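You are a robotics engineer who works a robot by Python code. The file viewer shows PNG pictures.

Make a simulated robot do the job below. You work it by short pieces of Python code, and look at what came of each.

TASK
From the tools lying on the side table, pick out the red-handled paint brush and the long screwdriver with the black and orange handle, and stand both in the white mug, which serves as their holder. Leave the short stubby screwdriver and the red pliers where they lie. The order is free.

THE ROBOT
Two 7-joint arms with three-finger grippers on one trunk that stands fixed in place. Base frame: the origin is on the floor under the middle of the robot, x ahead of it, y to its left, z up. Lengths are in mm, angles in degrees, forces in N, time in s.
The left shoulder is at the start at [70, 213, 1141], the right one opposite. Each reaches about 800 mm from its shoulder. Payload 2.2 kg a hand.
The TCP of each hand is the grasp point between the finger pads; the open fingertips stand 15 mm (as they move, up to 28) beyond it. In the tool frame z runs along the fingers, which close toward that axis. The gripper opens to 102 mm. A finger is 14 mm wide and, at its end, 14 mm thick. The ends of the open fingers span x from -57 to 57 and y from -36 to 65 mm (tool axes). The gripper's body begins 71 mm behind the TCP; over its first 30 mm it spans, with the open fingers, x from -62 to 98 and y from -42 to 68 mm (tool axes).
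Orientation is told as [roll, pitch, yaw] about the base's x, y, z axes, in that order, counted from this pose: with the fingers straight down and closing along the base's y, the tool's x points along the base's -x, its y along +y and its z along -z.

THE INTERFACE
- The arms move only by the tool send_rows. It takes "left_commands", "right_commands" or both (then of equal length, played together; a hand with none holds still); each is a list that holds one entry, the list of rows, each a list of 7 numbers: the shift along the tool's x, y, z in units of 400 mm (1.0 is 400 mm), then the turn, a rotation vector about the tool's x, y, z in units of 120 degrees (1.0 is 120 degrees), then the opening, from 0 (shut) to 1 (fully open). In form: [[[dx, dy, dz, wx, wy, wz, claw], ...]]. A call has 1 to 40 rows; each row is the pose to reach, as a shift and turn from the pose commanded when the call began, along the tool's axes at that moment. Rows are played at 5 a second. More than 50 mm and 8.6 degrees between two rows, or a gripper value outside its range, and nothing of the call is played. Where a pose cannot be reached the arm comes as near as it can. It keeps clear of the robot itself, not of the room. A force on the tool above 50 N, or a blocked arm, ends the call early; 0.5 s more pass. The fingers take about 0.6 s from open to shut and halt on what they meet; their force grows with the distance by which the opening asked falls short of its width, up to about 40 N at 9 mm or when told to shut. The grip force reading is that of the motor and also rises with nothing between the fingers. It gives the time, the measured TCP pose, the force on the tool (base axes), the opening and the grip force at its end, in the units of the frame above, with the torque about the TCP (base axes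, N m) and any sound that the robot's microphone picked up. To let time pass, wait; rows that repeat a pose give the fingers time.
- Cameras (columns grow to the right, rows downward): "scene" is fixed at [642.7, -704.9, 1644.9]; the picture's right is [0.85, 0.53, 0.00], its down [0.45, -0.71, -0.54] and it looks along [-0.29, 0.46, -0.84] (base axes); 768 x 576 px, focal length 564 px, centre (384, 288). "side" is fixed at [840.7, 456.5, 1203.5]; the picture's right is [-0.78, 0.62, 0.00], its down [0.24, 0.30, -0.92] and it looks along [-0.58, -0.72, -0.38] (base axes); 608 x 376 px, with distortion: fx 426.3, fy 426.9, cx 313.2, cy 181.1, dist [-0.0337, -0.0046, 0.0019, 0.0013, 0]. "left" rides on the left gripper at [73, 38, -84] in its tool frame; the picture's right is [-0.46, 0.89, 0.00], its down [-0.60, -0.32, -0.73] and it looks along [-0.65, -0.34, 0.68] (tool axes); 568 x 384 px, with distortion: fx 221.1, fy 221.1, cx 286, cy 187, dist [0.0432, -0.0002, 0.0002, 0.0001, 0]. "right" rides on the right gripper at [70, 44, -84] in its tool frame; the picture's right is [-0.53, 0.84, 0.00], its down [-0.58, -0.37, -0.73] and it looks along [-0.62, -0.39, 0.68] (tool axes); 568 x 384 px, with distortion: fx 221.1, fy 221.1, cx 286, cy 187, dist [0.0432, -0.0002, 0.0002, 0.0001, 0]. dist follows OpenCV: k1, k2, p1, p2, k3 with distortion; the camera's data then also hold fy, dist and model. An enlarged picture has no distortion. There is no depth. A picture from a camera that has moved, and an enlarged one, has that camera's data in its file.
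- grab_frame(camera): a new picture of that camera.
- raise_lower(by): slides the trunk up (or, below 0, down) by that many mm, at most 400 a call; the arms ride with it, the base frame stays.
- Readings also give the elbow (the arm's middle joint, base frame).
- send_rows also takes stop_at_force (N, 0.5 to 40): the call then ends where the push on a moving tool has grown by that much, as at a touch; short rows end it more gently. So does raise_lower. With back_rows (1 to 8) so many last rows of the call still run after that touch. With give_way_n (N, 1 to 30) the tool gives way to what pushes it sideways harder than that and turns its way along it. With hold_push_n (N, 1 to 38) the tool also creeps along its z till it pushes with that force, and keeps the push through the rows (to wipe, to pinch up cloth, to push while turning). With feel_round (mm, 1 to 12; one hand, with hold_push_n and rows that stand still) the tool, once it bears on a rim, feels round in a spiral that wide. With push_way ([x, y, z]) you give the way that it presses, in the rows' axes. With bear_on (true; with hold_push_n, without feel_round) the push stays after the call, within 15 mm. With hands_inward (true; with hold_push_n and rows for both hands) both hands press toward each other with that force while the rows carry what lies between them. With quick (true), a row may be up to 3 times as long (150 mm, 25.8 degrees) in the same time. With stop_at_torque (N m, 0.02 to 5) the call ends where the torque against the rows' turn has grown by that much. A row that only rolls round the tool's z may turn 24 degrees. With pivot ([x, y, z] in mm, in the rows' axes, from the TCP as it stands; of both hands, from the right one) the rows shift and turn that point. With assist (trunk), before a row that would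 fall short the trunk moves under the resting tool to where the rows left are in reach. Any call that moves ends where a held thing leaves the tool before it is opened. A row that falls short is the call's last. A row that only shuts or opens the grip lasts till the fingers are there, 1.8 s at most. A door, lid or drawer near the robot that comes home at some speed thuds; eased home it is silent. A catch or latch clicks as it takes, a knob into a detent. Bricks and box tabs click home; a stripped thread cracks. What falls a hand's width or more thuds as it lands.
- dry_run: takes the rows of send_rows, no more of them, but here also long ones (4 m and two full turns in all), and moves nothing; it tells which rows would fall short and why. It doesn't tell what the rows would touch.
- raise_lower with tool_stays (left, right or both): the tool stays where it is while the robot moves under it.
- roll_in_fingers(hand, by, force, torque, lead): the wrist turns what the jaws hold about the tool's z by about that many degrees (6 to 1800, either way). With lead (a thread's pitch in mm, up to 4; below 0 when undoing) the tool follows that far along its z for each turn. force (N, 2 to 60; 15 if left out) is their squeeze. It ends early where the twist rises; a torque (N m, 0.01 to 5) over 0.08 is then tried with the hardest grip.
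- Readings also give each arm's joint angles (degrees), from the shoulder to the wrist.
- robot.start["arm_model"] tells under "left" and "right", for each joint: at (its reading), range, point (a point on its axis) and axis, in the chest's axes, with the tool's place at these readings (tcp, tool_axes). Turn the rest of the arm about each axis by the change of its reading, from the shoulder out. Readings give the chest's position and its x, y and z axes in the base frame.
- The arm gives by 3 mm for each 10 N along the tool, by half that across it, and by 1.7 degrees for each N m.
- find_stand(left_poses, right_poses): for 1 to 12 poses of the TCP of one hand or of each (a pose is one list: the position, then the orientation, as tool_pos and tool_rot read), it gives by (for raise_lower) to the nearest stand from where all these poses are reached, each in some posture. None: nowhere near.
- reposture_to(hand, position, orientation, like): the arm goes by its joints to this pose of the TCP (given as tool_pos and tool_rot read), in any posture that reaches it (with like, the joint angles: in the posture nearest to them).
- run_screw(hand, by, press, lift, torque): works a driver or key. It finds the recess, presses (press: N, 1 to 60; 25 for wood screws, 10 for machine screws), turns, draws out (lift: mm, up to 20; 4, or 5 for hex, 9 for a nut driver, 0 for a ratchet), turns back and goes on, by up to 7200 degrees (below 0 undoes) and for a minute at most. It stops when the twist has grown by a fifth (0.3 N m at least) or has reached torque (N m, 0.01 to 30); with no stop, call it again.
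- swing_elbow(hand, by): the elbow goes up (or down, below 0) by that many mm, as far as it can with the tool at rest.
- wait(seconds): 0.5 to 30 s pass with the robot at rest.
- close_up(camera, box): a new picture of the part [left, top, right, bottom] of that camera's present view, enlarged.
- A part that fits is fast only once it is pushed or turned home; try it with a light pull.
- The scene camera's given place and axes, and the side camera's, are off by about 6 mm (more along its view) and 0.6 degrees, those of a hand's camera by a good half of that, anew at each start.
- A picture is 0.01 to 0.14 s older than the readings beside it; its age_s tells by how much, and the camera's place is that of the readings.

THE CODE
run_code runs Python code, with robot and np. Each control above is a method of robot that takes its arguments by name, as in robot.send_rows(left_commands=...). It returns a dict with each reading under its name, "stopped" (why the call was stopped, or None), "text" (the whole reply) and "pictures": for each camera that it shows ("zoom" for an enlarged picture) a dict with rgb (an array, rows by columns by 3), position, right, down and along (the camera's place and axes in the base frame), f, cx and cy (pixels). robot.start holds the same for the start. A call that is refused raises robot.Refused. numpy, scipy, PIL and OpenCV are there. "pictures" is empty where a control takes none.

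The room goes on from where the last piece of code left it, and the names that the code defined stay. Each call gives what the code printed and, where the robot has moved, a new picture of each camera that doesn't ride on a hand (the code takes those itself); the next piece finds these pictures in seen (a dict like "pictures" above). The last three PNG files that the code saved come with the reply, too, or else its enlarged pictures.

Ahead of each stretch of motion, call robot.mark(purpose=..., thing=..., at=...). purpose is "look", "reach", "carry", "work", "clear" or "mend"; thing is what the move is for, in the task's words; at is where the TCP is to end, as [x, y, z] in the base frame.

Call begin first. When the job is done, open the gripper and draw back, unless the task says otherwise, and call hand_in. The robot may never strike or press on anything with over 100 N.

Request:
begin()

```text
The code runs in /workdir/runs/start0.
time_s: 0.0
left_tool_pos: [491.3, -31.5, 1099.4]
left_tool_rot: [-0.1, 0.0, 0.0]
left_wrist_force: [-0.6, -0.1, -0.2]
left_ft_torque: [0.01, 0.01, -0.02]
left_grip_width: 100.0
left_grip_force: 0.1
left_joint angles: [105.3, 2.8, -78.5, 66.4, -80.3, 107.1, -113.4]
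left_elbow: [360.3, 198.7, 1226.0]
right_tool_pos: [290.2, -374.0, 1078.7]
right_tool_rot: [0.0, 0.1, 0.1]
right_wrist_force: [-0.2, -0.4, -0.2]
right_ft_torque: [-0.04, 0.01, 0.02]
right_grip_width: 99.5
right_grip_force: 0.0
right_joint angles: [49.2, 92.2, -15.8, 126.7, -67.3, 115.2, -139.4]
right_elbow: [84.6, -514.6, 1164.3]
trunk travel left (down, up): [-678.0, 262.0]
chest position: [0.1, 0.1, 1140.1]
chest axes: [[1.0, 0.0004, 0.0], [-0.0004, 1.0, 0.0], [0.0, 0.0, 1.0]]
at 0 s; pictures: scene, side
```

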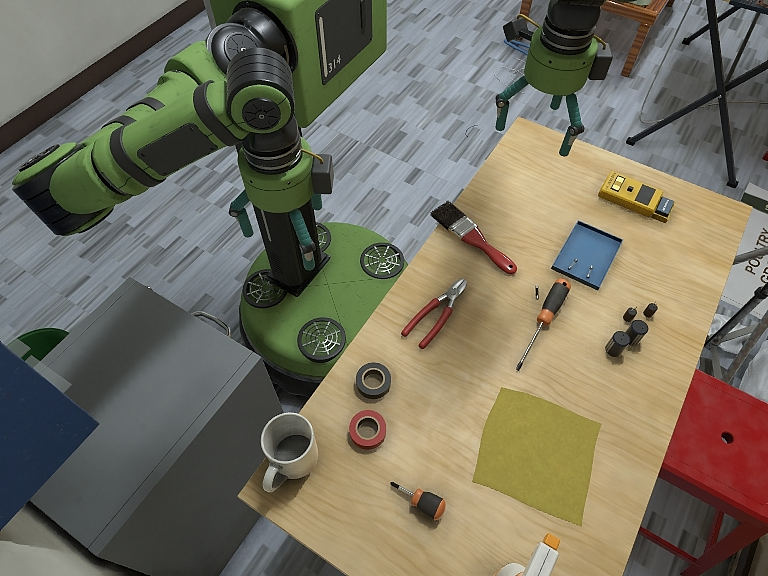

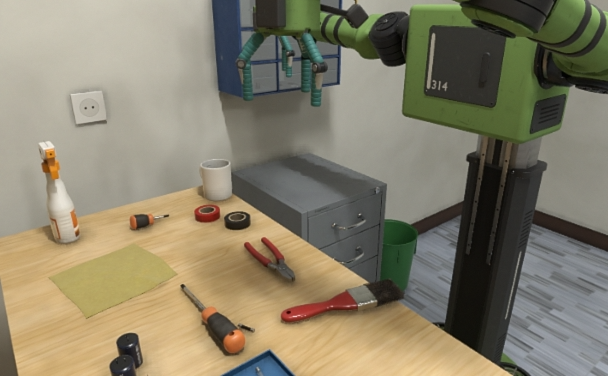

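```python
import cv2, json
from PIL import Image
S=robot.start
print({k:(v if k not in('pictures','text') else None) for k,v in S.items()})
for k,p in S['pictures'].items():
    print(k,{a:b for a,b in p.items() if a!='rgb'})
def save(p,name):
    Image.fromarray(np.asarray(p['rgb'],dtype=np.uint8)).save(name)
Z={}
for nm,cam,box in [('s_tools','scene',[410,180,610,380]),('s_mug','scene',[225,390,365,510]),('d_tools','side',[160,250,420,376])]:
    r=robot.close_up(camera=cam,box=box)
    Z[nm]=r['pictures']['zoom']; save(Z[nm],nm+'.png')
    print(nm,{a:b for a,b in Z[nm].items() if a!='rgb'},Z[nm]['rgb'].shape)
```

```text
{'stopped': None, 'text': None, 'time_s': 0.0, 'left_tool_pos': [491.3, -31.5, 1099.4], 'left_tool_rot': [-0.1, 0.0, 0.0], 'left_wrist_force': [-0.6, -0.1, -0.2], 'left_ft_torque': [0.01, 0.01, -0.02], 'left_grip_width': 100.0, 'left_grip_force': 0.1, 'left_joint angles': [105.3, 2.8, -78.5, 66.4, -80.3, 107.1, -113.4], 'left_elbow': [360.3, 198.7, 1226.0], 'right_tool_pos': [290.2, -374.0, 1078.7], 'right_tool_rot': [0.0, 0.1, 0.1], 'right_wrist_force': [-0.2, -0.4, -0.2], 'right_ft_torque': [-0.04, 0.01, 0.02], 'right_grip_width': 99.5, 'right_grip_force': 0.0, 'right_joint angles': [49.2, 92.2, -15.8, 126.7, -67.3, 115.2, -139.4], 'right_elbow': [84.6, -514.6, 1164.3], 'trunk travel left (down, up)': [-678.0, 262.0], 'chest position': [0.1, 0.1, 1140.1], 'chest axes': [[1.0, 0.0004, 0.0], [-0.0004, 1.0, 0.0], [0.0, 0.0, 1.0]], 'pictures': None, 'arm_model': {'left': {'at': [105.35, 2.83, -78.49, 66.44, -80.35, 107.1, -113.37], 'range': [[-66.0, 170.0], [-23.0, 147.0], [-147.0, 147.0], [2.0, 144.0], [-164.0, 164.0], [-115.0, 115.0], [-172.0, 172.0]], 'point': [[70.0, 146.2, 0.0], [70.0, 213.3, 0.0], [157.2, 217.7, 23.9], [360.3, 200.0, 85.6], [419.5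, 134.4, 116.4], [491.4, -31.7, 172.0], [491.4, -31.7, 117.0]], 'axis': [[0.0, -1.0, 0.0], [-0.2647, 0.0, 0.9643], [-0.9632, -0.0493, -0.2644], [0.2689, -0.1993, -0.9423], [-0.3793, 0.8774, -0.2938], [0.9179, 0.3969, 0.0], [0.0001, -0.0001, 1.0]], 'slides': [False, False, False, False, False, False, False], 'tcp': [491.3, -31.7, -41.5], 'tool_axes': [[-1.0, -0.0003, 0.0001], [-0.0003, 1.0, 0.0001], [-0.0001, 0.0001, -1.0]]}, 'right': {'at': [49.15, 92.21, -15.8, 126.72, -67.3, 115.16, -139.42], 'range': [[-66.0, 170.0], [-23.0, 147.0], [-147.0, 147.0], [2.0, 144.0], [-164.0, 164.0], [-115.0, 115.0], [-172.0, 172.0]], 'point': [[70.0, -146.2, 0.0], [70.0, -213.3, 0.0], [67.4, -303.7, 2.3], [85.2, -515.0, 23.4], [160.1, -485.7, 71.4], [290.1, -374.2, 151.9], [290.1, -374.2, 96.9]], 'axis': [[0.0, -1.0, 0.0], [-0.6541, 0.0, -0.7565], [-0.0292, -0.9993, 0.0252], [-0.5492, 0.0371, 0.8349], [0.6869, 0.589, 0.4257], [-0.651, 0.7591, 0.0002], [0.0003, 0.0005, -1.0]], 'slides': [False, False, False, False, False, False, False], 'tcp': [290.2, -374.1, -61.6], 'tool_axes': [[-1.0, -0.0006, -0.0003], [-0.0006, 1.0, 0.0005], [0.0003, 0.0005, -1.0]]}}}
scene {'position': array([ 642.7, -704.9, 1644.9]), 'right': array([0.8477, 0.5304, 0.    ]), 'down': array([ 0.4455, -0.7121, -0.5426]), 'along': array([-0.2878,  0.46  , -0.84  ]), 'f': 563.9, 'cx': 384.0, 'cy': 288.0, 'age_s': 0.118}
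right {'position': array([ 221.1, -328.4, 1162.9]), 'right': array([ 5.332e-01,  8.460e-01, -5.000e-04]), 'down': array([ 0.5776, -0.3636,  0.7308]), 'along': array([ 0.618 , -0.39  , -0.6826]), 'f': 221.1, 'cx': 286.0, 'cy': 187.0, 'fy': 221.1, 'dist': array([ 0.0432, -0.0002,  0.0002,  0.0001,  0.    ]), 'model': 'radial', 'age_s': 0.046}
left {'position': array([ 416.7,    7.4, 1183.8]), 'right': array([ 4.639e-01,  8.859e-01, -3.000e-04]), 'down': array([ 0.6041, -0.3161,  0.7317]), 'along': array([ 0.648 , -0.3396, -0.6817]), 'f': 221.1, 'cx': 286.0, 'cy': 187.0, 'fy': 221.1, 'dist': array([ 0.0432, -0.0002,  0.0002,  0.0001,  0.    ]), 'model': 'radial', 'age_s': 0.022}
side {'position': array([ 840.7,  456.5, 1203.5]), 'right': array([-0.7809,  0.6247,  0.    ]), 'down': array([ 0.2375,  0.297 , -0.9249]), 'along': array([-0.5777, -0.7222, -0.3803]), 'f': 426.3, 'cx': 313.2, 'cy': 181.1, 'fy': 426.9, 'dist': array([-0.0337, -0.0046,  0.0019,  0.0013,  0.    ]), 'model': 'radial', 'age_s': 0.068}
s_tools {'position': array([ 642.7, -704.9, 1644.9]), 'right': array([0.8477, 0.5304, 0.    ]), 'down': array([ 0.4455, -0.7121, -0.5426]), 'along': array([-0.2878,  0.46  , -0.84  ]), 'f': 1623.9, 'cx': 21.1, 'cy': 311.0, 'age_s': 0.118} (576, 768, 3)
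s_mug {'position': array([ 642.7, -704.9, 1644.9]), 'right': array([0.8477, 0.5304, 0.    ]), 'down': array([ 0.4455, -0.7121, -0.5426]), 'along': array([-0.2878,  0.46  , -0.84  ]), 'f': 2706.5, 'cx': 811.2, 'cy': -489.6, 'age_s': 0.118} (576, 768, 3)
d_tools {'position': array([ 840.7,  456.5, 1203.5]), 'right': array([-0.7809,  0.6247,  0.    ]), 'down': array([ 0.2375,  0.297 , -0.9249]), 'along': array([-0.5777, -0.7222, -0.3803]), 'f': 987.1, 'cx': 359.1, 'cy': -91.9, 'age_s': 0.068} (378, 608, 3)
at 0 s; pictures: s_tools.png, s_mug.png, d_tools.png
```

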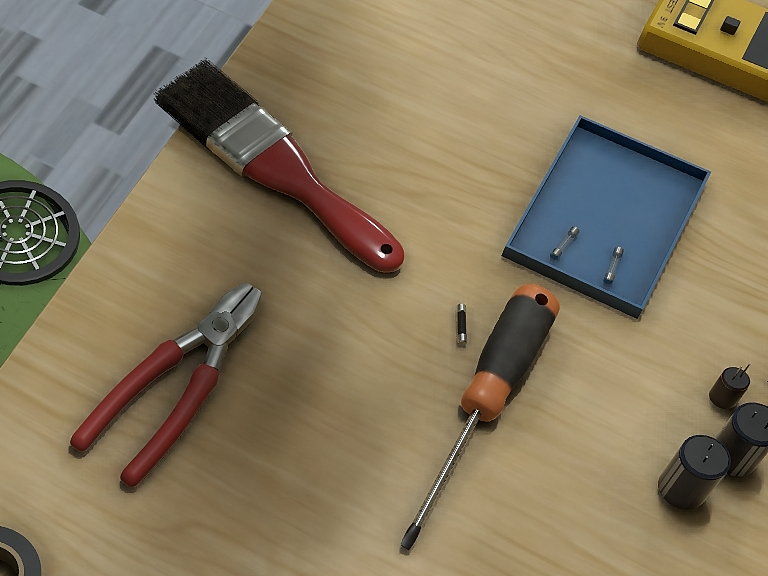

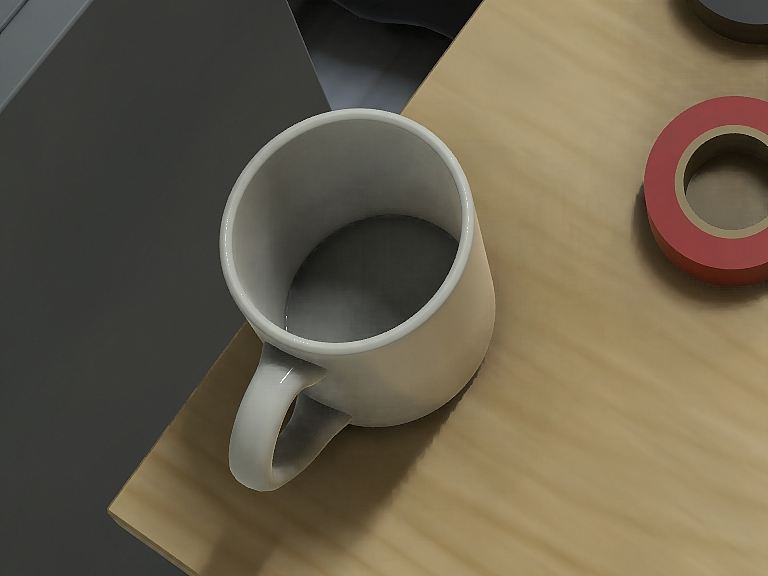

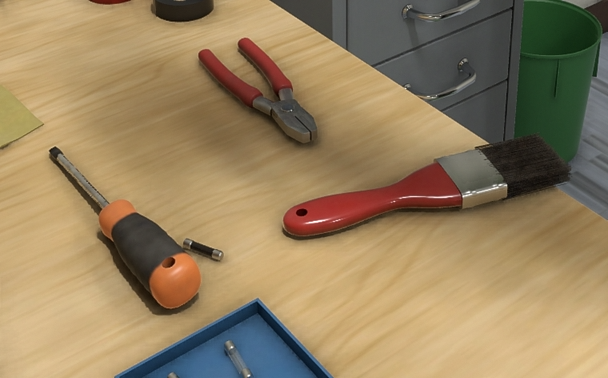

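```python
for nm,cam,box in [('d_mug','side',[170,145,270,235])]:
    r=robot.close_up(camera=cam,box=box)
    Z[nm]=r['pictures']['zoom']; save(Z[nm],nm+'.png')
    print(nm,{a:b for a,b in Z[nm].items() if a!='rgb'},Z[nm]['rgb'].shape)
for h in ('left','right'):
    Z[h+'0']=robot.grab_frame(camera=h)['pictures'][h]
    Image.fromarray(Z[h+'0']['rgb']).resize((1136,768),Image.LANCZOS).save(h+'0.png')
```

```text
d_mug {'position': array([ 840.7,  456.5, 1203.5]), 'right': array([-0.7809,  0.6247,  0.    ]), 'down': array([ 0.2375,  0.297 , -0.9249]), 'along': array([-0.5777, -0.7222, -0.3803]), 'f': 1783.2, 'cx': 695.5, 'cy': 151.9, 'age_s': 0.068} (378, 608, 3)
at 0 s; pictures: d_mug.png, left0.png, right0.png
```

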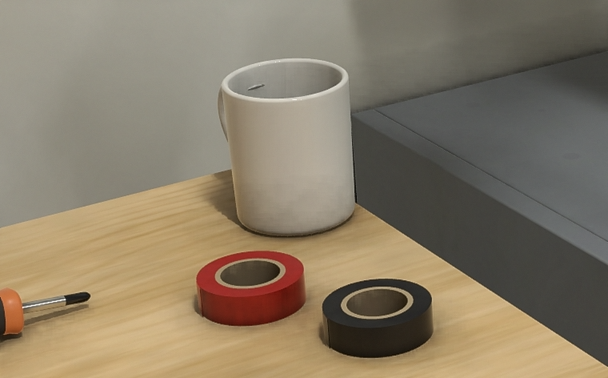

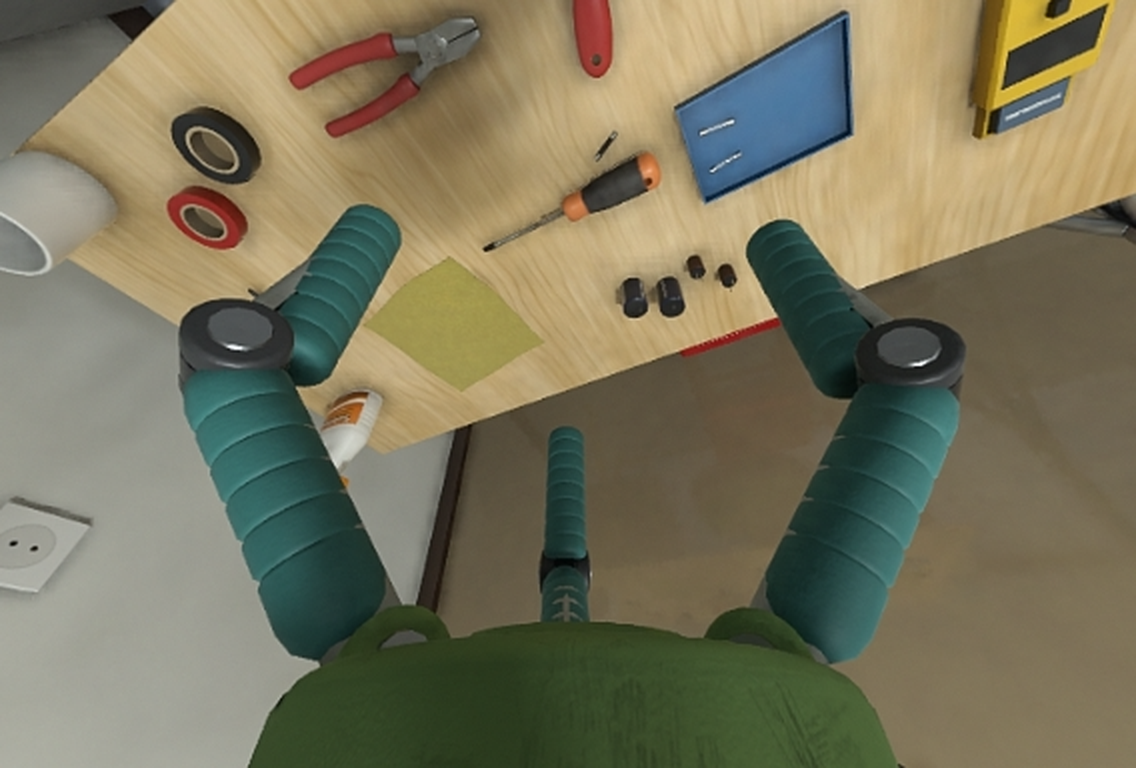

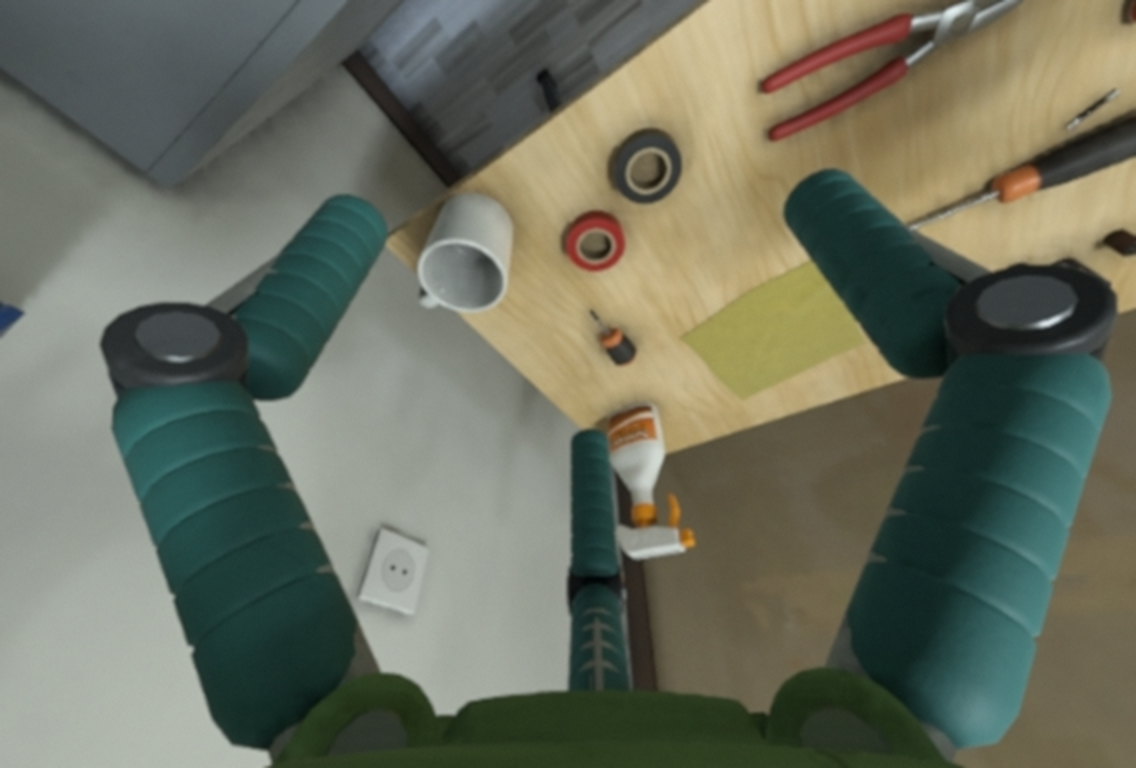

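```python
def zoom(nm,cam,box):
    r=robot.close_up(camera=cam,box=box)
    Z[nm]=r['pictures']['zoom']; save(Z[nm],nm+'.png')
    print(nm,{a:b for a,b in Z[nm].items() if a in('f','cx','cy')},Z[nm]['rgb'].shape)
def ray(p,u,v):
    if 'dist' in p and p.get('dist') is not None:
        K=np.array([[p['f'],0,p['cx']],[0,p.get('fy',p['f']),p['cy']],[0,0,1]])
        x,y=cv2.undistortPoints(np.array([[[u,v]]],float),K,np.array(p['dist'],float))[0,0]
    else:
        x=(u-p['cx'])/p['f'];y=(v-p['cy'])/p['f']
    d=x*np.array(p['right'])+y*np.array(p['down'])+np.array(p['along'])
    return np.array(p['position'],float),d/np.linalg.norm(d)
def tri(*obs):
    A=np.zeros((3,3));b=np.zeros(3);R=[]
    for p,u,v in obs:
        o,d=ray(Z[p] if isinstance(p,str) else p,u,v);M=np.eye(3)-np.outer(d,d);A+=M;b+=M@o;R.append((M,o))
    X=np.linalg.solve(A,b)
    return X.round(1),[round(float(np.linalg.norm(M@(X-o))),1) for M,o in R]
def onz(p,u,v,z):
    o,d=ray(Z[p] if isinstance(p,str) else p,u,v);return (o+d*(z-o[2])/d[2]).round(1)
def proj(p,X):
    p=Z[p] if isinstance(p,str) else p
    X=np.atleast_2d(X)-np.array(p['position'])
    c=np.stack([X@np.array(p['right']),X@np.array(p['down']),X@np.array(p['along'])],1)
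    K=np.array([[p['f'],0,p['cx']],[0,p.get('fy',p['f']),p['cy']],[0,0,1]])
    return cv2.projectPoints(c,np.zeros(3),np.zeros(3),K,np.array(p.get('dist',np.zeros(5)),float))[0][:,0]
print('brush hole',tri(('s_tools',386,249),('d_tools',302,212)))
print('sd hole',tri(('s_tools',541,299),('d_tools',169,262)))
print('sd tip',tri(('s_tools',406,547),('d_tools',53,150)))
print('tray corner',tri(('s_tools',503,247),('d_tools',258,298)))
print('mug rim c',tri(('s_mug',347,231),('d_mug',286,80)))
zoom('l_tools','left',[230,0,380,135])
zoom('r_mug','right',[195,55,345,190])
zoom('r_tools','right',[370,0,568,135])
```

```text
brush hole (array([512.5, -23.1, 725.1]), [2.0, 2.0])
sd hole (array([620.5, -19.5, 743.2]), [1.0, 1.0])
sd tip (array([ 619.6, -218.1,  717.9]), [0.8, 0.8])
tray corner (array([580.8,  23.9, 721.3]), [1.2, 1.2])
mug rim c (array([ 373.8, -551.9,  809. ]), [1.8, 1.8])
l_tools {'f': 650.0, 'cx': 228.9, 'cy': 534.1} (383, 568, 3)
r_mug {'f': 636.0, 'cx': 329.3, 'cy': 374.1} (383, 568, 3)
r_tools {'f': 641.7, 'cx': -218.6, 'cy': 524.7} (383, 568, 3)
at 0 s; pictures: l_tools.png, r_mug.png, r_tools.png
```

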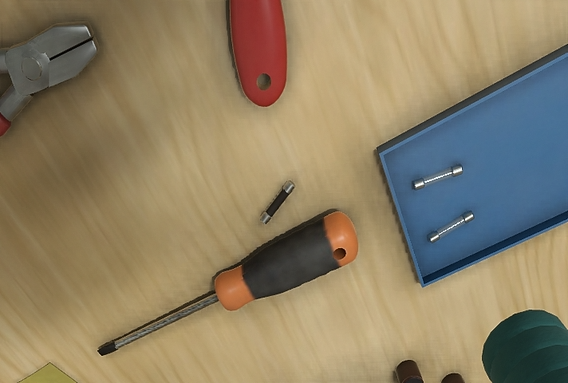

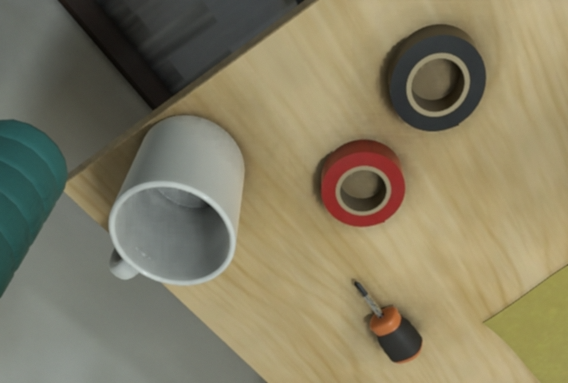

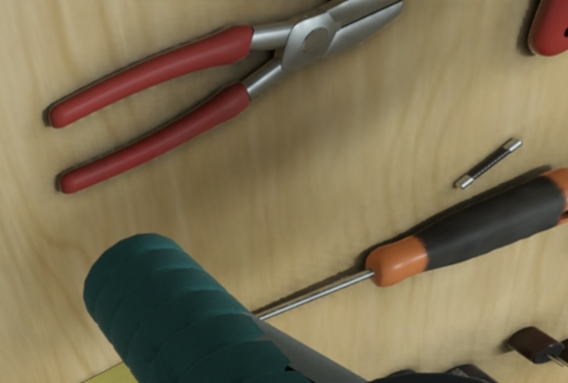

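```python
from scipy.optimize import least_squares
from scipy.spatial.transform import Rotation as Rot
Z['scene0']=S['pictures']['scene'];Z['side0']=S['pictures']['side']
camof=lambda n:{'s':'scene','d':'side','l':'left','r':'right'}[n[0]] if n!='side0' else 'side'
P={
'bhole':[('s_tools',386,249),('d_tools',302,212),('l_tools',264,81)],
'sdhole':[('s_tools',541,299),('d_tools',169,262),('l_tools',339.5,253)],
'sdtip':[('s_tools',406,547),('d_tools',53,150),('l_tools',99,351)],
'fuseA':[('s_tools',461.5,307),('d_tools',217,255),('l_tools',290,186),('r_tools',514,144)],
'fuseB':[('s_tools',461.5,340),('d_tools',188,244),('l_tools',266,218),('r_tools',463,182)],
'tray':[('s_tools',503,247),('d_tools',258,298),('l_tools',377,148)],
'mug':[('s_mug',347,231),('d_mug',286,80),('r_mug',173,233)],
'rtape':[('s_mug',730,181),('d_mug',250,272),('r_mug',363,190),('left0',102,108.5)],
'btape':[('scene0',373,379),('d_mug',377,302),('r_mug',438,84),('left0',106,75.5)],
'stub':[('scene0',391,484),('d_mug',90,296),('r_mug',354,280)],
'corner':[('s_mug',108,510),('r_mug',65,183)],
'sand':[('scene0',502,387),('d_tools',43,124),('l_tools',49,362)],
'sand2':[('scene0',473,481),('side0',133,243),('r_mug',484,322),('left0',182.5,163)],
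'sand3':[('scene0',601,423),('side0',86,317),('left0',271,171)],
'sand4':[('scene0',582,524),('side0',49,277),('left0',231,195),('right0',372,198.5)],
'sdj':[('s_tools',477,411),('l_tools',217,296),('r_tools',373,273)],
}
cams=['scene','side','left','right']
def corr(p,c):
    q=dict(p);R=Rot.from_rotvec(np.radians(c[3:])).as_matrix()
    q['position']=np.array(p['position'])+c[:3]
    for k in('right','down','along'):q[k]=R@np.array(p[k])
    return q
names=list(P);X0=np.array([tri(*P[n])[0] for n in names])
def res(x):
    C=x[:24].reshape(4,6);X=x[24:].reshape(-1,3);r=[]
    for i,n in enumerate(names):
        for p,u,v in P[n]:
            q=corr(Z[p],C[cams.index(camof(p))]);r+=list((proj(q,X[i])[0]-[u,v])/(1.2 if p[-1]!='0' else 0.8))
    for i in range(4):
        s=1 if i<2 else .55
        r+=list(C[i,:3]/(4*s))+list(C[i,3:]/(.4*s))
    return np.array(r)
sol=least_squares(res,np.r_[np.zeros(24),X0.ravel()],loss='soft_l1')
CC=sol.x[:24].reshape(4,6);print(CC.round(2),np.abs(sol.fun).max(),np.std(sol.fun))
PT=dict(zip(names,sol.x[24:].reshape(-1,3)))
for n in names:print(n,PT[n].round(1))
ZC={n:corr(p,CC[cams.index(camof(n))]) for n,p in Z.items()}
zoom('s_brush','scene',[420,190,530,285]);zoom('d_brush','side',[275,265,410,335]);zoom('s_sd','scene',[500,270,600,380])
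ZC={n:corr(p,CC[cams.index(camof(n))]) for n,p in Z.items()}
```

```text
[[-1.56 -0.69  2.58  0.56  0.12 -0.  ]
 [-3.99 -1.05 -1.55  0.05  0.41  0.14]
 [-0.73  4.17  1.78  0.01 -0.01  0.02]
 [ 4.58 -1.89 -2.33 -0.13 -0.02 -0.56]] 2.5361640016649365 0.6474255566710314
bhole [511.1 -15.5 734.7]
sdhole [618.1 -11.1 752. ]
sdtip [ 616.5 -209.8  724.4]
fuseA [574.3 -25.6 724. ]
fuseB [585.  -48.8 723.2]
tray [578.1  31.8 730.7]
mug [ 372.  -545.1  813.3]
rtape [ 449.9 -446.4  739. ]
btape [ 410.8 -366.4  738.9]
stub [ 528.2 -500.3  725.9]
corner [ 332.1 -643.5  718. ]
sand [ 607.  -253.5  721.5]
sand2 [ 638.7 -425.9  722.5]
sand3 [ 778.7 -224.5  723.1]
sand4 [ 810.1 -393.6  721.6]
sdj [ 615.4 -101.8  734.6]
s_brush {'f': 3418.8, 'cx': -167.7, 'cy': 594.2} (576, 768, 3)
d_brush {'f': 1912.4, 'cx': 172.1, 'cy': -345.1} (378, 608, 3)
s_sd {'f': 2952.6, 'cx': -485.2, 'cy': 94.3} (576, 768, 3)
at 0 s; pictures: s_brush.png, d_brush.png, s_sd.png
```

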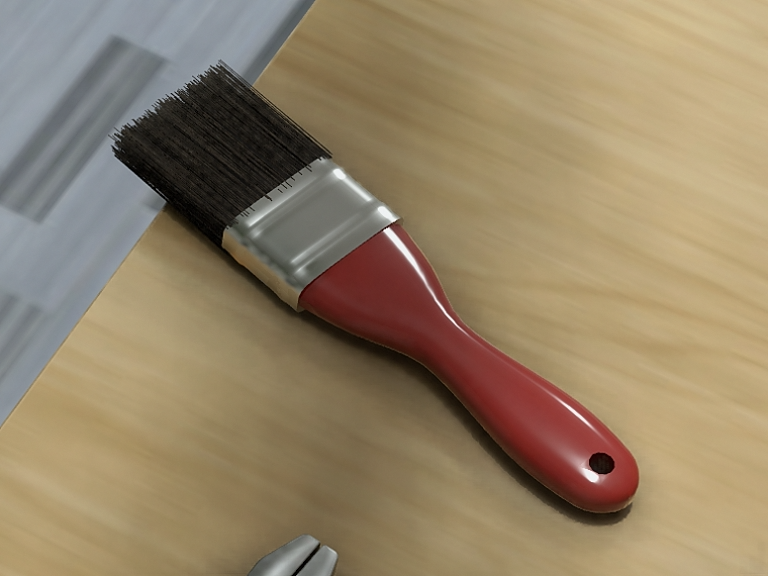

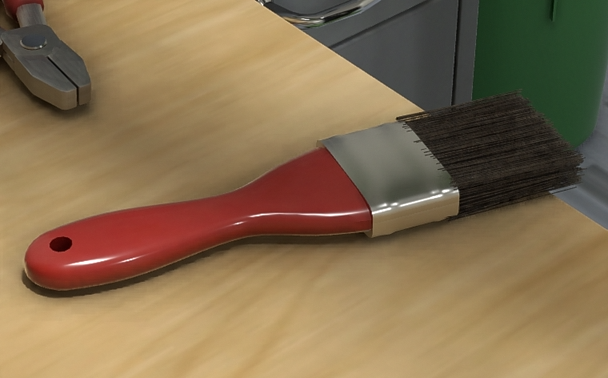

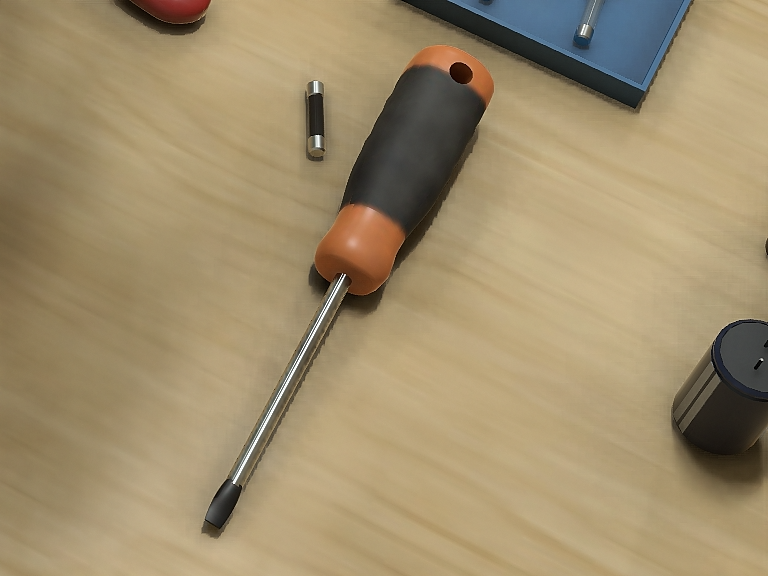

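```python
def T(*o): return tri(*[(ZC[n],u,v) for n,u,v in o])
def O(n,u,v,z): return onz(ZC[n],u,v,z)
print('ferrule corners', T(('s_brush',400,219),('d_brush',371,208)),T(('s_brush',303,291),('d_brush',319,142)),T(('s_brush',329,157),('d_brush',457,189)),T(('s_brush',226,228),('d_brush',399,121)))
for n,u,v,z in [('bristleL',112,137,735),('bristleR',222,61,735),('end',628,503,728),('neckL',420,361,728),('neckR',456,315,729),('wideL',520,468,728),('wideR',572,397,729),('ferL',300,300,728),('ferR',402,221,733)]:
    print(n,O('s_brush',u,v,z))
for n,u,v,z in [('end',458,46,740),('L1',403,74,737),('R1',487,112,737),('L2',369,134,736),('R2',448,180,736),('L3',341,208,734),('R3',405,237,734),('L4',317,250,733),('R4',387,280,733),('j',343,276,733),('tip',213,526,723)]:
    print('sd',n,O('s_sd',u,v,z))
rim=[(220,245),(347,109),(475,220),(330,355),(260,150),(440,135),(430,312),(255,322)]
R_=np.array([O('s_mug',u,v,812) for u,v in rim])
f=least_squares(lambda c:np.linalg.norm(R_[:,:2]-c[:2],axis=1)-c[2],[372,-545,40]);print(f.x,f.fun.round(1))
rim=[(233,245),(352,120),(462,220),(332,342)]
print([np.linalg.norm(O('s_mug',u,v,812)[:2]-f.x[:2]).round(1) for u,v in rim])
print('mug handle',O('s_mug',255,490,785))
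print('pliers tip',O('s_tools',255,287,728),'tray',[O('s_tools',u,v,731) for u,v in[(503,247),(640,307),(710,172),(581,117)]])
print('caps',O('s_tools',705,457,755),O('s_tools',735,380,740))
print('spray',onz(ZC['side0'],66,240,720), T(('scene0',551,541),('side0',48,152)))
print('wall socket',T(('side0',88,107),('right0',198,285),('left0',12,272)))
print('blue cab',T(('scene0',98,423),('side0',340,85)), onz(ZC['side0'],220,92,1000))
```

```text
ferrule corners (array([408. ,  41.4, 735.8]), [0.6, 0.6]) (array([393.9,  -2.8, 733.7]), [0.5, 0.5]) (array([374.2,  53.5, 735.7]), [0.7, 0.7]) (array([358.8,   7.2, 734. ]), [0.3, 0.3])
bristleL [306.   21.1 735. ]
bristleR [321.6  73.1 735. ]
end [524.4 -20.6 728. ]
neckL [440.3  -4.4 728. ]
neckR [442.  19. 729.]
wideL [488.2 -26.7 728. ]
wideR [490.4   8.3 729. ]
ferL [393.8  -2.8 728. ]
ferR [408.8  42.9 733. ]
sd end [612.6   8.7 740. ]
sd L1 [600.  -11.7 737. ]
sd R1 [632.8 -11.  737. ]
sd L2 [599.7 -42.4 736. ]
sd R2 [631.9 -45.6 736. ]
sd L3 [603.6 -76.  734. ]
sd R3 [628.  -75.1 734. ]
sd L4 [603.3 -96.3 733. ]
sd R4 [629.5 -94.5 733. ]
sd j [ 615.5 -101.3  733. ]
sd tip [ 616.9 -210.   723. ]
[ 371.264913  -543.5846256   39.5671655] [ 0.4 -0.6  0.3  0.5 -0.2  0.7 -0.9 -0.1]
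[np.float64(35.9), np.float64(35.1), np.float64(35.8), np.float64(36.0)]
mug handle [ 388.7 -619.4  785. ]
pliers tip [447.6 -88.  728. ] tray [array([578.6,  31.7, 731. ]), array([677. ,  34.5, 731. ]), array([678.6, 172.8, 731. ]), array([581.2, 172.1, 731. ])]
caps [749.8 -70.8 755. ] [749.3   5.4 740. ]
spray [ 755.3 -536.2  720. ] (array([ 750.1, -502.9,  935.6]), [2.9, 2.9])
wall socket (array([ 603.2, -843.3,  948.5]), [0.6, 3.2, 3.0])
blue cab (array([  40.7, -606.8,  917.7]), [138.6, 138.6]) [ 337. -558. 1000.]
at 0 s; pictures: none, as the robot has not moved
```

```python
R0=np.diag([-1.,1,-1])
def rpy2R(r): return Rot.from_euler('xyz',r,degrees=True).as_matrix()@R0
def R2rpy(R): return Rot.from_matrix(R@R0.T).as_euler('xyz',degrees=True)
AM=S['arm_model']
def fk(h,q,cz=1140.1):
    m=AM[h];R=np.eye(3);t=np.zeros(3);pts=[];axs=[]
    for i in range(7):
        p=np.array(m['point'][i]);a=np.array(m['axis'][i]);a=a/np.linalg.norm(a)
        pts.append(R@p+t);axs.append(R@a)
        Ri=cv2.Rodrigues(a*np.radians(q[i]-m['at'][i]))[0]
        t=t+R@(p-Ri@p);R=R@Ri
    off=np.array([0,0,cz])
    return R@np.array(m['tcp'])+t+off,R@np.array(m['tool_axes']).T,np.array(pts)+off,np.array(axs)
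q0=np.array(S['right_joint angles'])
for e in (2,10,20,30,40,50,60):
    q=q0.copy();q[3]=e;_,_,p,_=fk('right',q);print(e,np.linalg.norm(p[5]-p[1]).round(1))
print(robot.find_stand(right_poses=[[608,-45,745,0,0,-90]]))
print(robot.find_stand(right_poses=[[608,-45,745,0,-8,-90],[400,15,745,0,0,-18]])['text'])
def onplane(p,u,v,ax,val):
    o,d=ray(p,u,v);return (o+d*(val-o[ax])/d[ax]).round(0)
print('blue back bottom',onplane(ZC['side0'],219,91,1,-850))
for y in(-650,-700,-730): print(y,onplane(ZC['side0'],245,97,1,y),onplane(ZC['side0'],340,85,1,y),onplane(ZC['scene0'],98,423,1,y))
print('grey cab',T(('scene0',264,357),('side0',303,212)),T(('scene0',134,279),('side0',386,183)))
d=robot.dry_run(right_commands=[[[-0.25,0.3,0.3,0,0,0.1,1]]]);print(d)
zoom('d_hand','side',[200,0,420,130]);zoom('s_hand','scene',[180,60,400,280]);zoom('s_lhand','scene',[470,0,650,170])
```

```text
2 580.9
10 582.8
20 581.2
30 575.1
40 564.7
50 550.0
60 531.1
{'stopped': None, 'text': 'by: None', 'by': None, 'pictures': {}}
by: None
blue back bottom [ 196. -850.  946.]
-650 [ 212. -650.  958.] [-163. -650.  956.] [-495. -650. -147.]
-700 [ 184. -700.  947.] [-209. -700.  945.] [ 527. -700. 1467.]
-730 [ 167. -730.  940.] [-236. -730.  938.] [1140. -730. 2435.]
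grey cab (array([ 184.4, -410.9,  664. ]), [4.1, 4.1]) (array([-162.4, -413.1,  664.2]), [4.0, 4.0])
{'stopped': None, 'text': 'every row is in reach', 'every row is in reach': '', 'pictures': {}}
d_hand {'f': 1165.6, 'cx': 313.4, 'cy': 508.9} (378, 608, 3)
s_hand {'f': 1476.3, 'cx': 630.1, 'cy': 596.9} (576, 768, 3)
s_lhand {'f': 1910.5, 'cx': -212.3, 'cy': 975.8} (576, 768, 3)
at 0 s; pictures: scene, side, d_hand.png, s_hand.png, s_lhand.png
```

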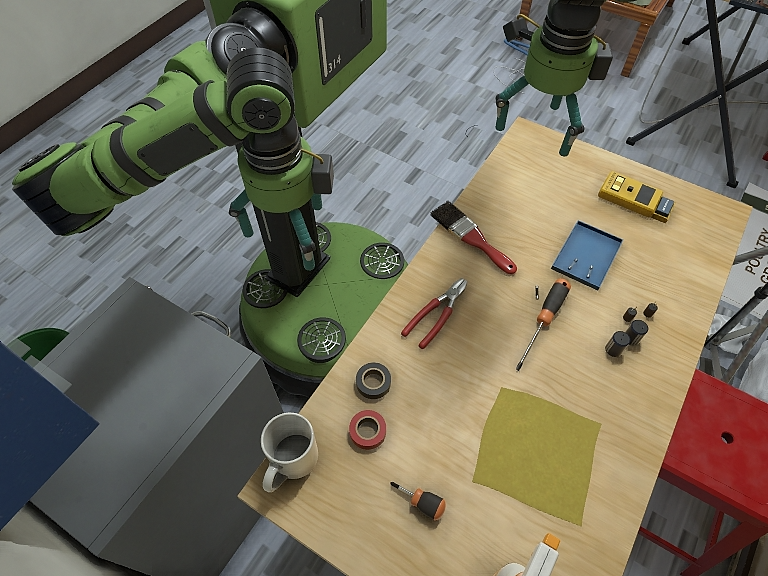

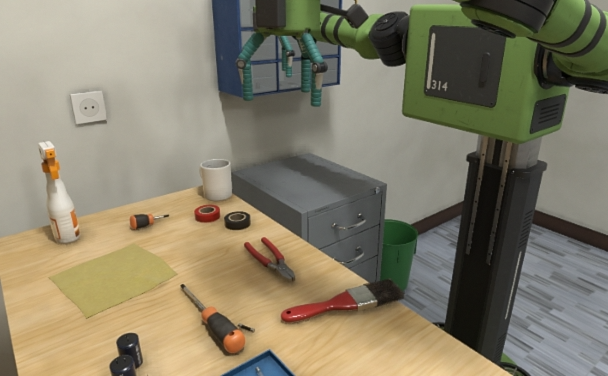

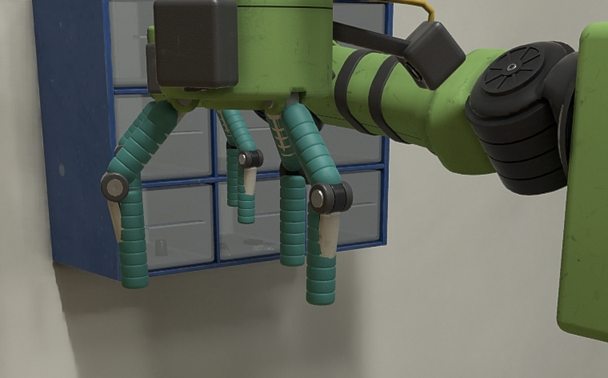

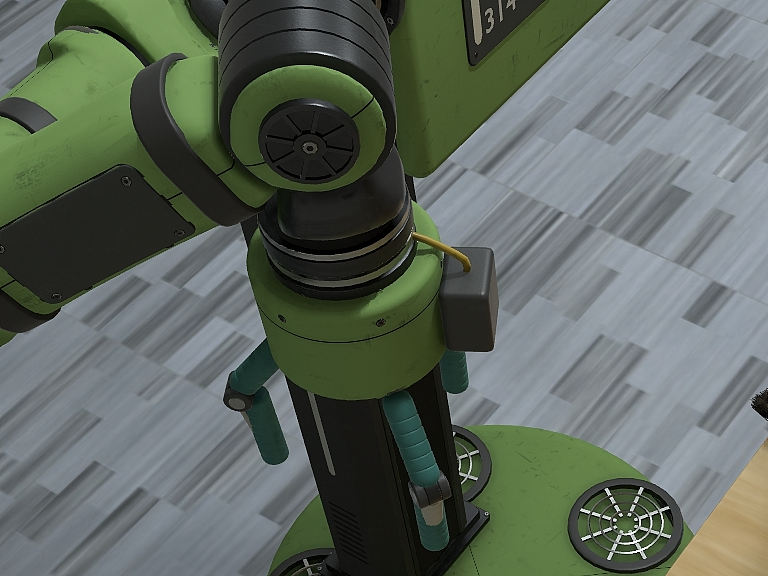

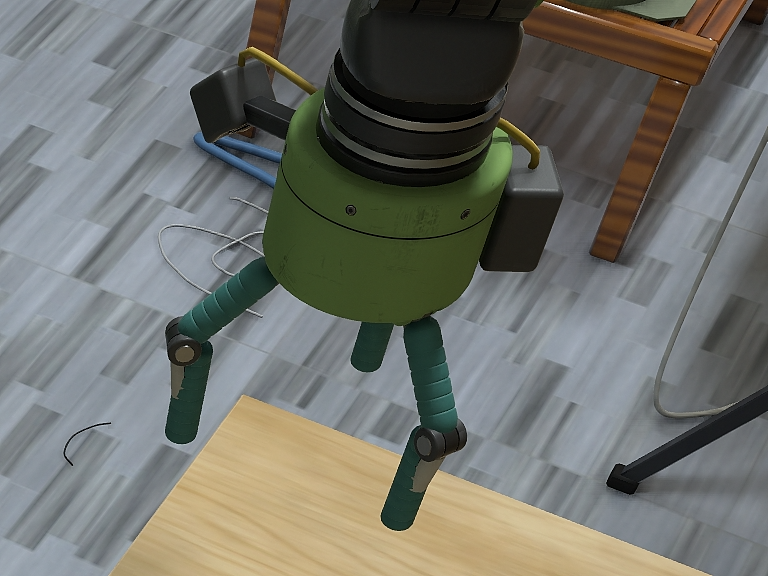

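```python
ZC={n:corr(p,CC[cams.index(camof(n))]) for n,p in Z.items()}
Lp=np.array(S['left_tool_pos']);LR=rpy2R(S['left_tool_rot'])
for o in [(('d_hand',134,286),('s_lhand',366,360)),(('d_hand',321,302),('s_lhand',366,360)),(('d_hand',134,286),('s_lhand',397,518)),(('d_hand',293,263),('s_lhand',180,432))]:
    X,e=T(*o);print(LR.T@(X-Lp),e)
LIM=np.array(AM['right']['range'])
def ik(h,pos,R,cz,qs,w=1e-3):
    def f(q):
        p,Rr,_,_=fk(h,q,cz)
        return np.r_[p-pos,200*Rot.from_matrix(Rr@R.T).as_rotvec(),w*(q-qs)]
    s=least_squares(f,np.clip(qs,LIM[:,0]+1,LIM[:,1]-1),bounds=(LIM[:,0],LIM[:,1]))
    return s.x,np.linalg.norm(s.fun[:6])
for cz in (1140,1080,1040,1000,960):
  for nm,pos,rpy in [('brush',[400,15,745],[0,0,-18]),('sd',[608,-45,750],[0,0,-90]),('sd10',[608,-45,750],[10,0,-90]),('sd20',[608,-45,750],[20,0,-90])]:
    q,e=ik('right',np.array(pos),rpy2R(rpy),cz,q0);print(cz,nm,q.round(0),round(e,1),fk('right',q,cz)[2][3].round(0))
for pose in ([400,15,745,0,0,-18],[608,-45,750,10,0,-90],[608,-45,750,20,0,-90],[608,-45,750,0,0,90],[608,-45,750,0,0,0],[560,-200,750,0,0,-90]):
    print(pose,robot.find_stand(right_poses=[pose])['text'])
```

```text
[-34.5         -3.11273618  -7.29457836] [32.6, 32.6]
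[ 0.7        59.62556555 14.59595604] [0.5, 0.5]
[-49.8        -27.57377804  15.04814822] [0.7, 0.7]
[ 50.9        -27.87447571  14.64867242] [0.1, 0.1]
1140 brush [  44.   10.  -68.   93. -136.  100.  -92.] 0.0 [ 285. -239.  928.]
1140 sd [  69.  -12.  -64.   11. -123.   75.  -67.] 5.5 [ 346. -127. 1049.]
1140 sd10 [  59.    1.  -59.   45. -139.   79.  -53.] 0.0 [ 336. -192.  996.]
1140 sd20 [  50.    5.  -54.   61. -152.   78.  -47.] 0.0 [ 314. -216.  960.]
1080 brush [  49.   10.  -66.   99. -129.  108.  -88.] 0.0 [ 306. -240.  892.]
1080 sd [  71.   -5.  -62.   29. -125.   87.  -60.] 0.0 [ 356. -164.  995.]
1080 sd10 [  62.    4.  -57.   55. -137.   88.  -50.] 0.0 [ 344. -208.  951.]
1080 sd20 [  54.    7.  -53.   69. -149.   87.  -46.] 0.0 [ 325. -228.  918.]
1040 brush [  54.   10.  -65.  102. -124.  112.  -84.] 0.0 [ 320. -238.  871.]
1040 sd [  73.   -2.  -60.   36. -125.   93.  -57.] 0.0 [ 361. -177.  965.]
1040 sd10 [  65.    5.  -56.   58. -135.   93.  -49.] 0.0 [ 351. -214.  926.]
1040 sd20 [  58.    8.  -53.   72. -146.   92.  -45.] 0.0 [ 335. -232.  894.]
1000 brush [  58.    9.  -63.  104. -118.  115.  -81.] 0.0 [ 334. -236.  853.]
1000 sd [  76.   -1.  -59.   40. -123.   98.  -55.] 0.0 [ 366. -183.  941.]
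1000 sd10 [  68.    5.  -55.   61. -133.   98.  -48.] 0.0 [ 357. -217.  904.]
1000 sd20 [  62.    8.  -52.   74. -143.   96.  -44.] 0.0 [ 344. -234.  873.]
960 brush [  66.   10.  -64.  104. -109.  115.  -77.] 0.0 [ 351. -238.  850.]
960 sd [  80.   -1.  -58.   41. -121.  102.  -55.] 0.0 [ 369. -184.  921.]
960 sd10 [  73.    5.  -55.   61. -130.  102.  -47.] 0.0 [ 364. -218.  886.]
960 sd20 [  66.    8.  -52.   75. -140.  100.  -43.] 0.0 [ 353. -235.  854.]
[400, 15, 745, 0, 0, -18] by: 0.0
[608, -45, 750, 10, 0, -90] by: None
[608, -45, 750, 20, 0, -90] by: 0.0
[608, -45, 750, 0, 0, 90] by: None
[608, -45, 750, 0, 0, 0] by: None
[560, -200, 750, 0, 0, -90] by: -200.0
at 0 s; pictures: scene, side
```

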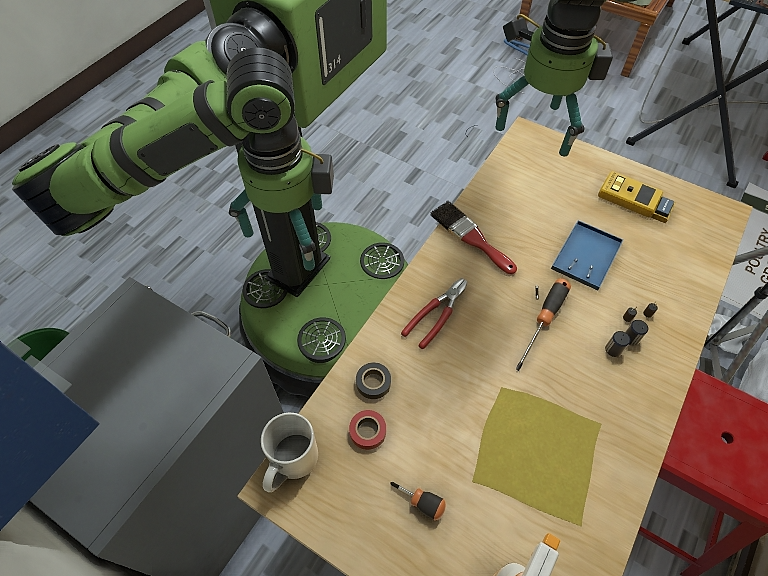

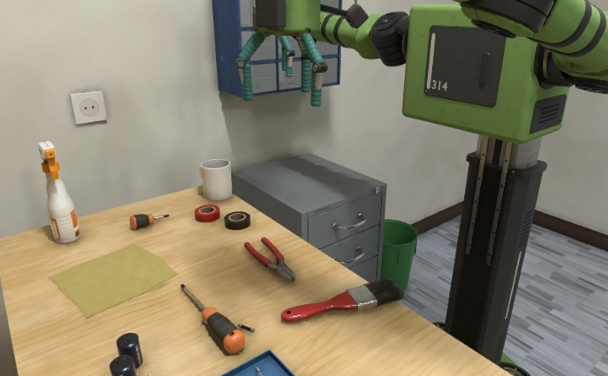

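```python
def rect(p,org,es,z,srange,trange,sc=4):
    es=np.array([es[0],es[1],0.]);es/=np.linalg.norm(es);et=np.array([-es[1],es[0],0])
    s=np.arange(srange[0],srange[1],1/sc);t=np.arange(trange[1],trange[0],-1/sc)
    SS,TT=np.meshgrid(s,t);X=np.array([org[0],org[1],z])+SS[...,None]*es+TT[...,None]*et
    uv=projf(p,X.reshape(-1,3)).reshape(SS.shape+(2,)).astype(np.float32)
    im=cv2.remap(np.ascontiguousarray(p['rgb']),uv[...,0],uv[...,1],cv2.INTER_CUBIC)
    ov=im.copy()
    for a in range(int(np.ceil(srange[0]/10))*10,srange[1],10):
        x=int((a-srange[0])*sc);cv2.line(ov,(x,0),(x,im.shape[0]),(0,255,255) if a%50==0 else (255,255,255),1)
    for a in range(int(np.ceil(trange[0]/10))*10,trange[1],10):
        y=int((trange[1]-a)*sc);cv2.line(ov,(0,y),(im.shape[1],y),(0,255,255) if a%50==0 else (255,255,255),1)
    im=cv2.addWeighted(im,.7,ov,.3,0)
    for a in range(int(np.ceil(srange[0]/50))*50,srange[1],50):cv2.putText(im,str(a),(int((a-srange[0])*sc)+2,12),0,.45,(0,0,255),1)
    return im
def projf(p,X):
    X=np.atleast_2d(X)-np.array(p['position']);z=X@np.array(p['along']);x=X@np.array(p['right'])/z;y=X@np.array(p['down'])/z
    if p.get('dist') is not None:
        k1,k2,p1,p2,k3=p['dist'];r2=x*x+y*y;k=1+k1*r2+k2*r2**2
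        x,y=x*k+2*p1*x*y+p2*(r2+2*x*x),y*k+p1*(r2+2*y*y)+2*p2*x*y
    return np.stack([p['f']*x+p['cx'],p.get('fy',p['f'])*y+p['cy']],1)
fc=np.array([383.7,24.8]);es=PT['bhole'][:2]-fc;es/=np.linalg.norm(es);print(es,np.degrees(np.arctan2(es[1],es[0])))
Image.fromarray(np.vstack([rect(ZC['s_brush'],fc,es,728,(-90,160),(-45,45)),rect(ZC['d_brush'],fc,es,728,(-90,160),(-45,45))])).save('rb.png')
for z in (722,725,728,731,734):
    print(z,[np.linalg.norm(O('s_mug',u,v,z)[:2]-[371.5,-544.2]).round(1) for u,v in[(390,214),(287,305),(320,245),(455,237)]])
print([np.linalg.norm(O('s_mug',u,v,724)[:2]-[371.5,-544.2]).round(1) for u,v in[(495,315),(460,390),(380,427)]])
```

```text
[ 0.95340576 -0.301691  ] -17.55919660649586
722 [np.float64(35.6), np.float64(33.7), np.float64(34.5), np.float64(35.3)]
725 [np.float64(34.5), np.float64(33.1), np.float64(33.4), np.float64(34.8)]
728 [np.float64(33.4), np.float64(32.5), np.float64(32.3), np.float64(34.2)]
731 [np.float64(32.4), np.float64(31.8), np.float64(31.2), np.float64(33.8)]
734 [np.float64(31.4), np.float64(31.2), np.float64(30.2), np.float64(33.4)]
[np.float64(38.2), np.float64(38.0), np.float64(38.0)]
at 0 s; pictures: rb.png
```

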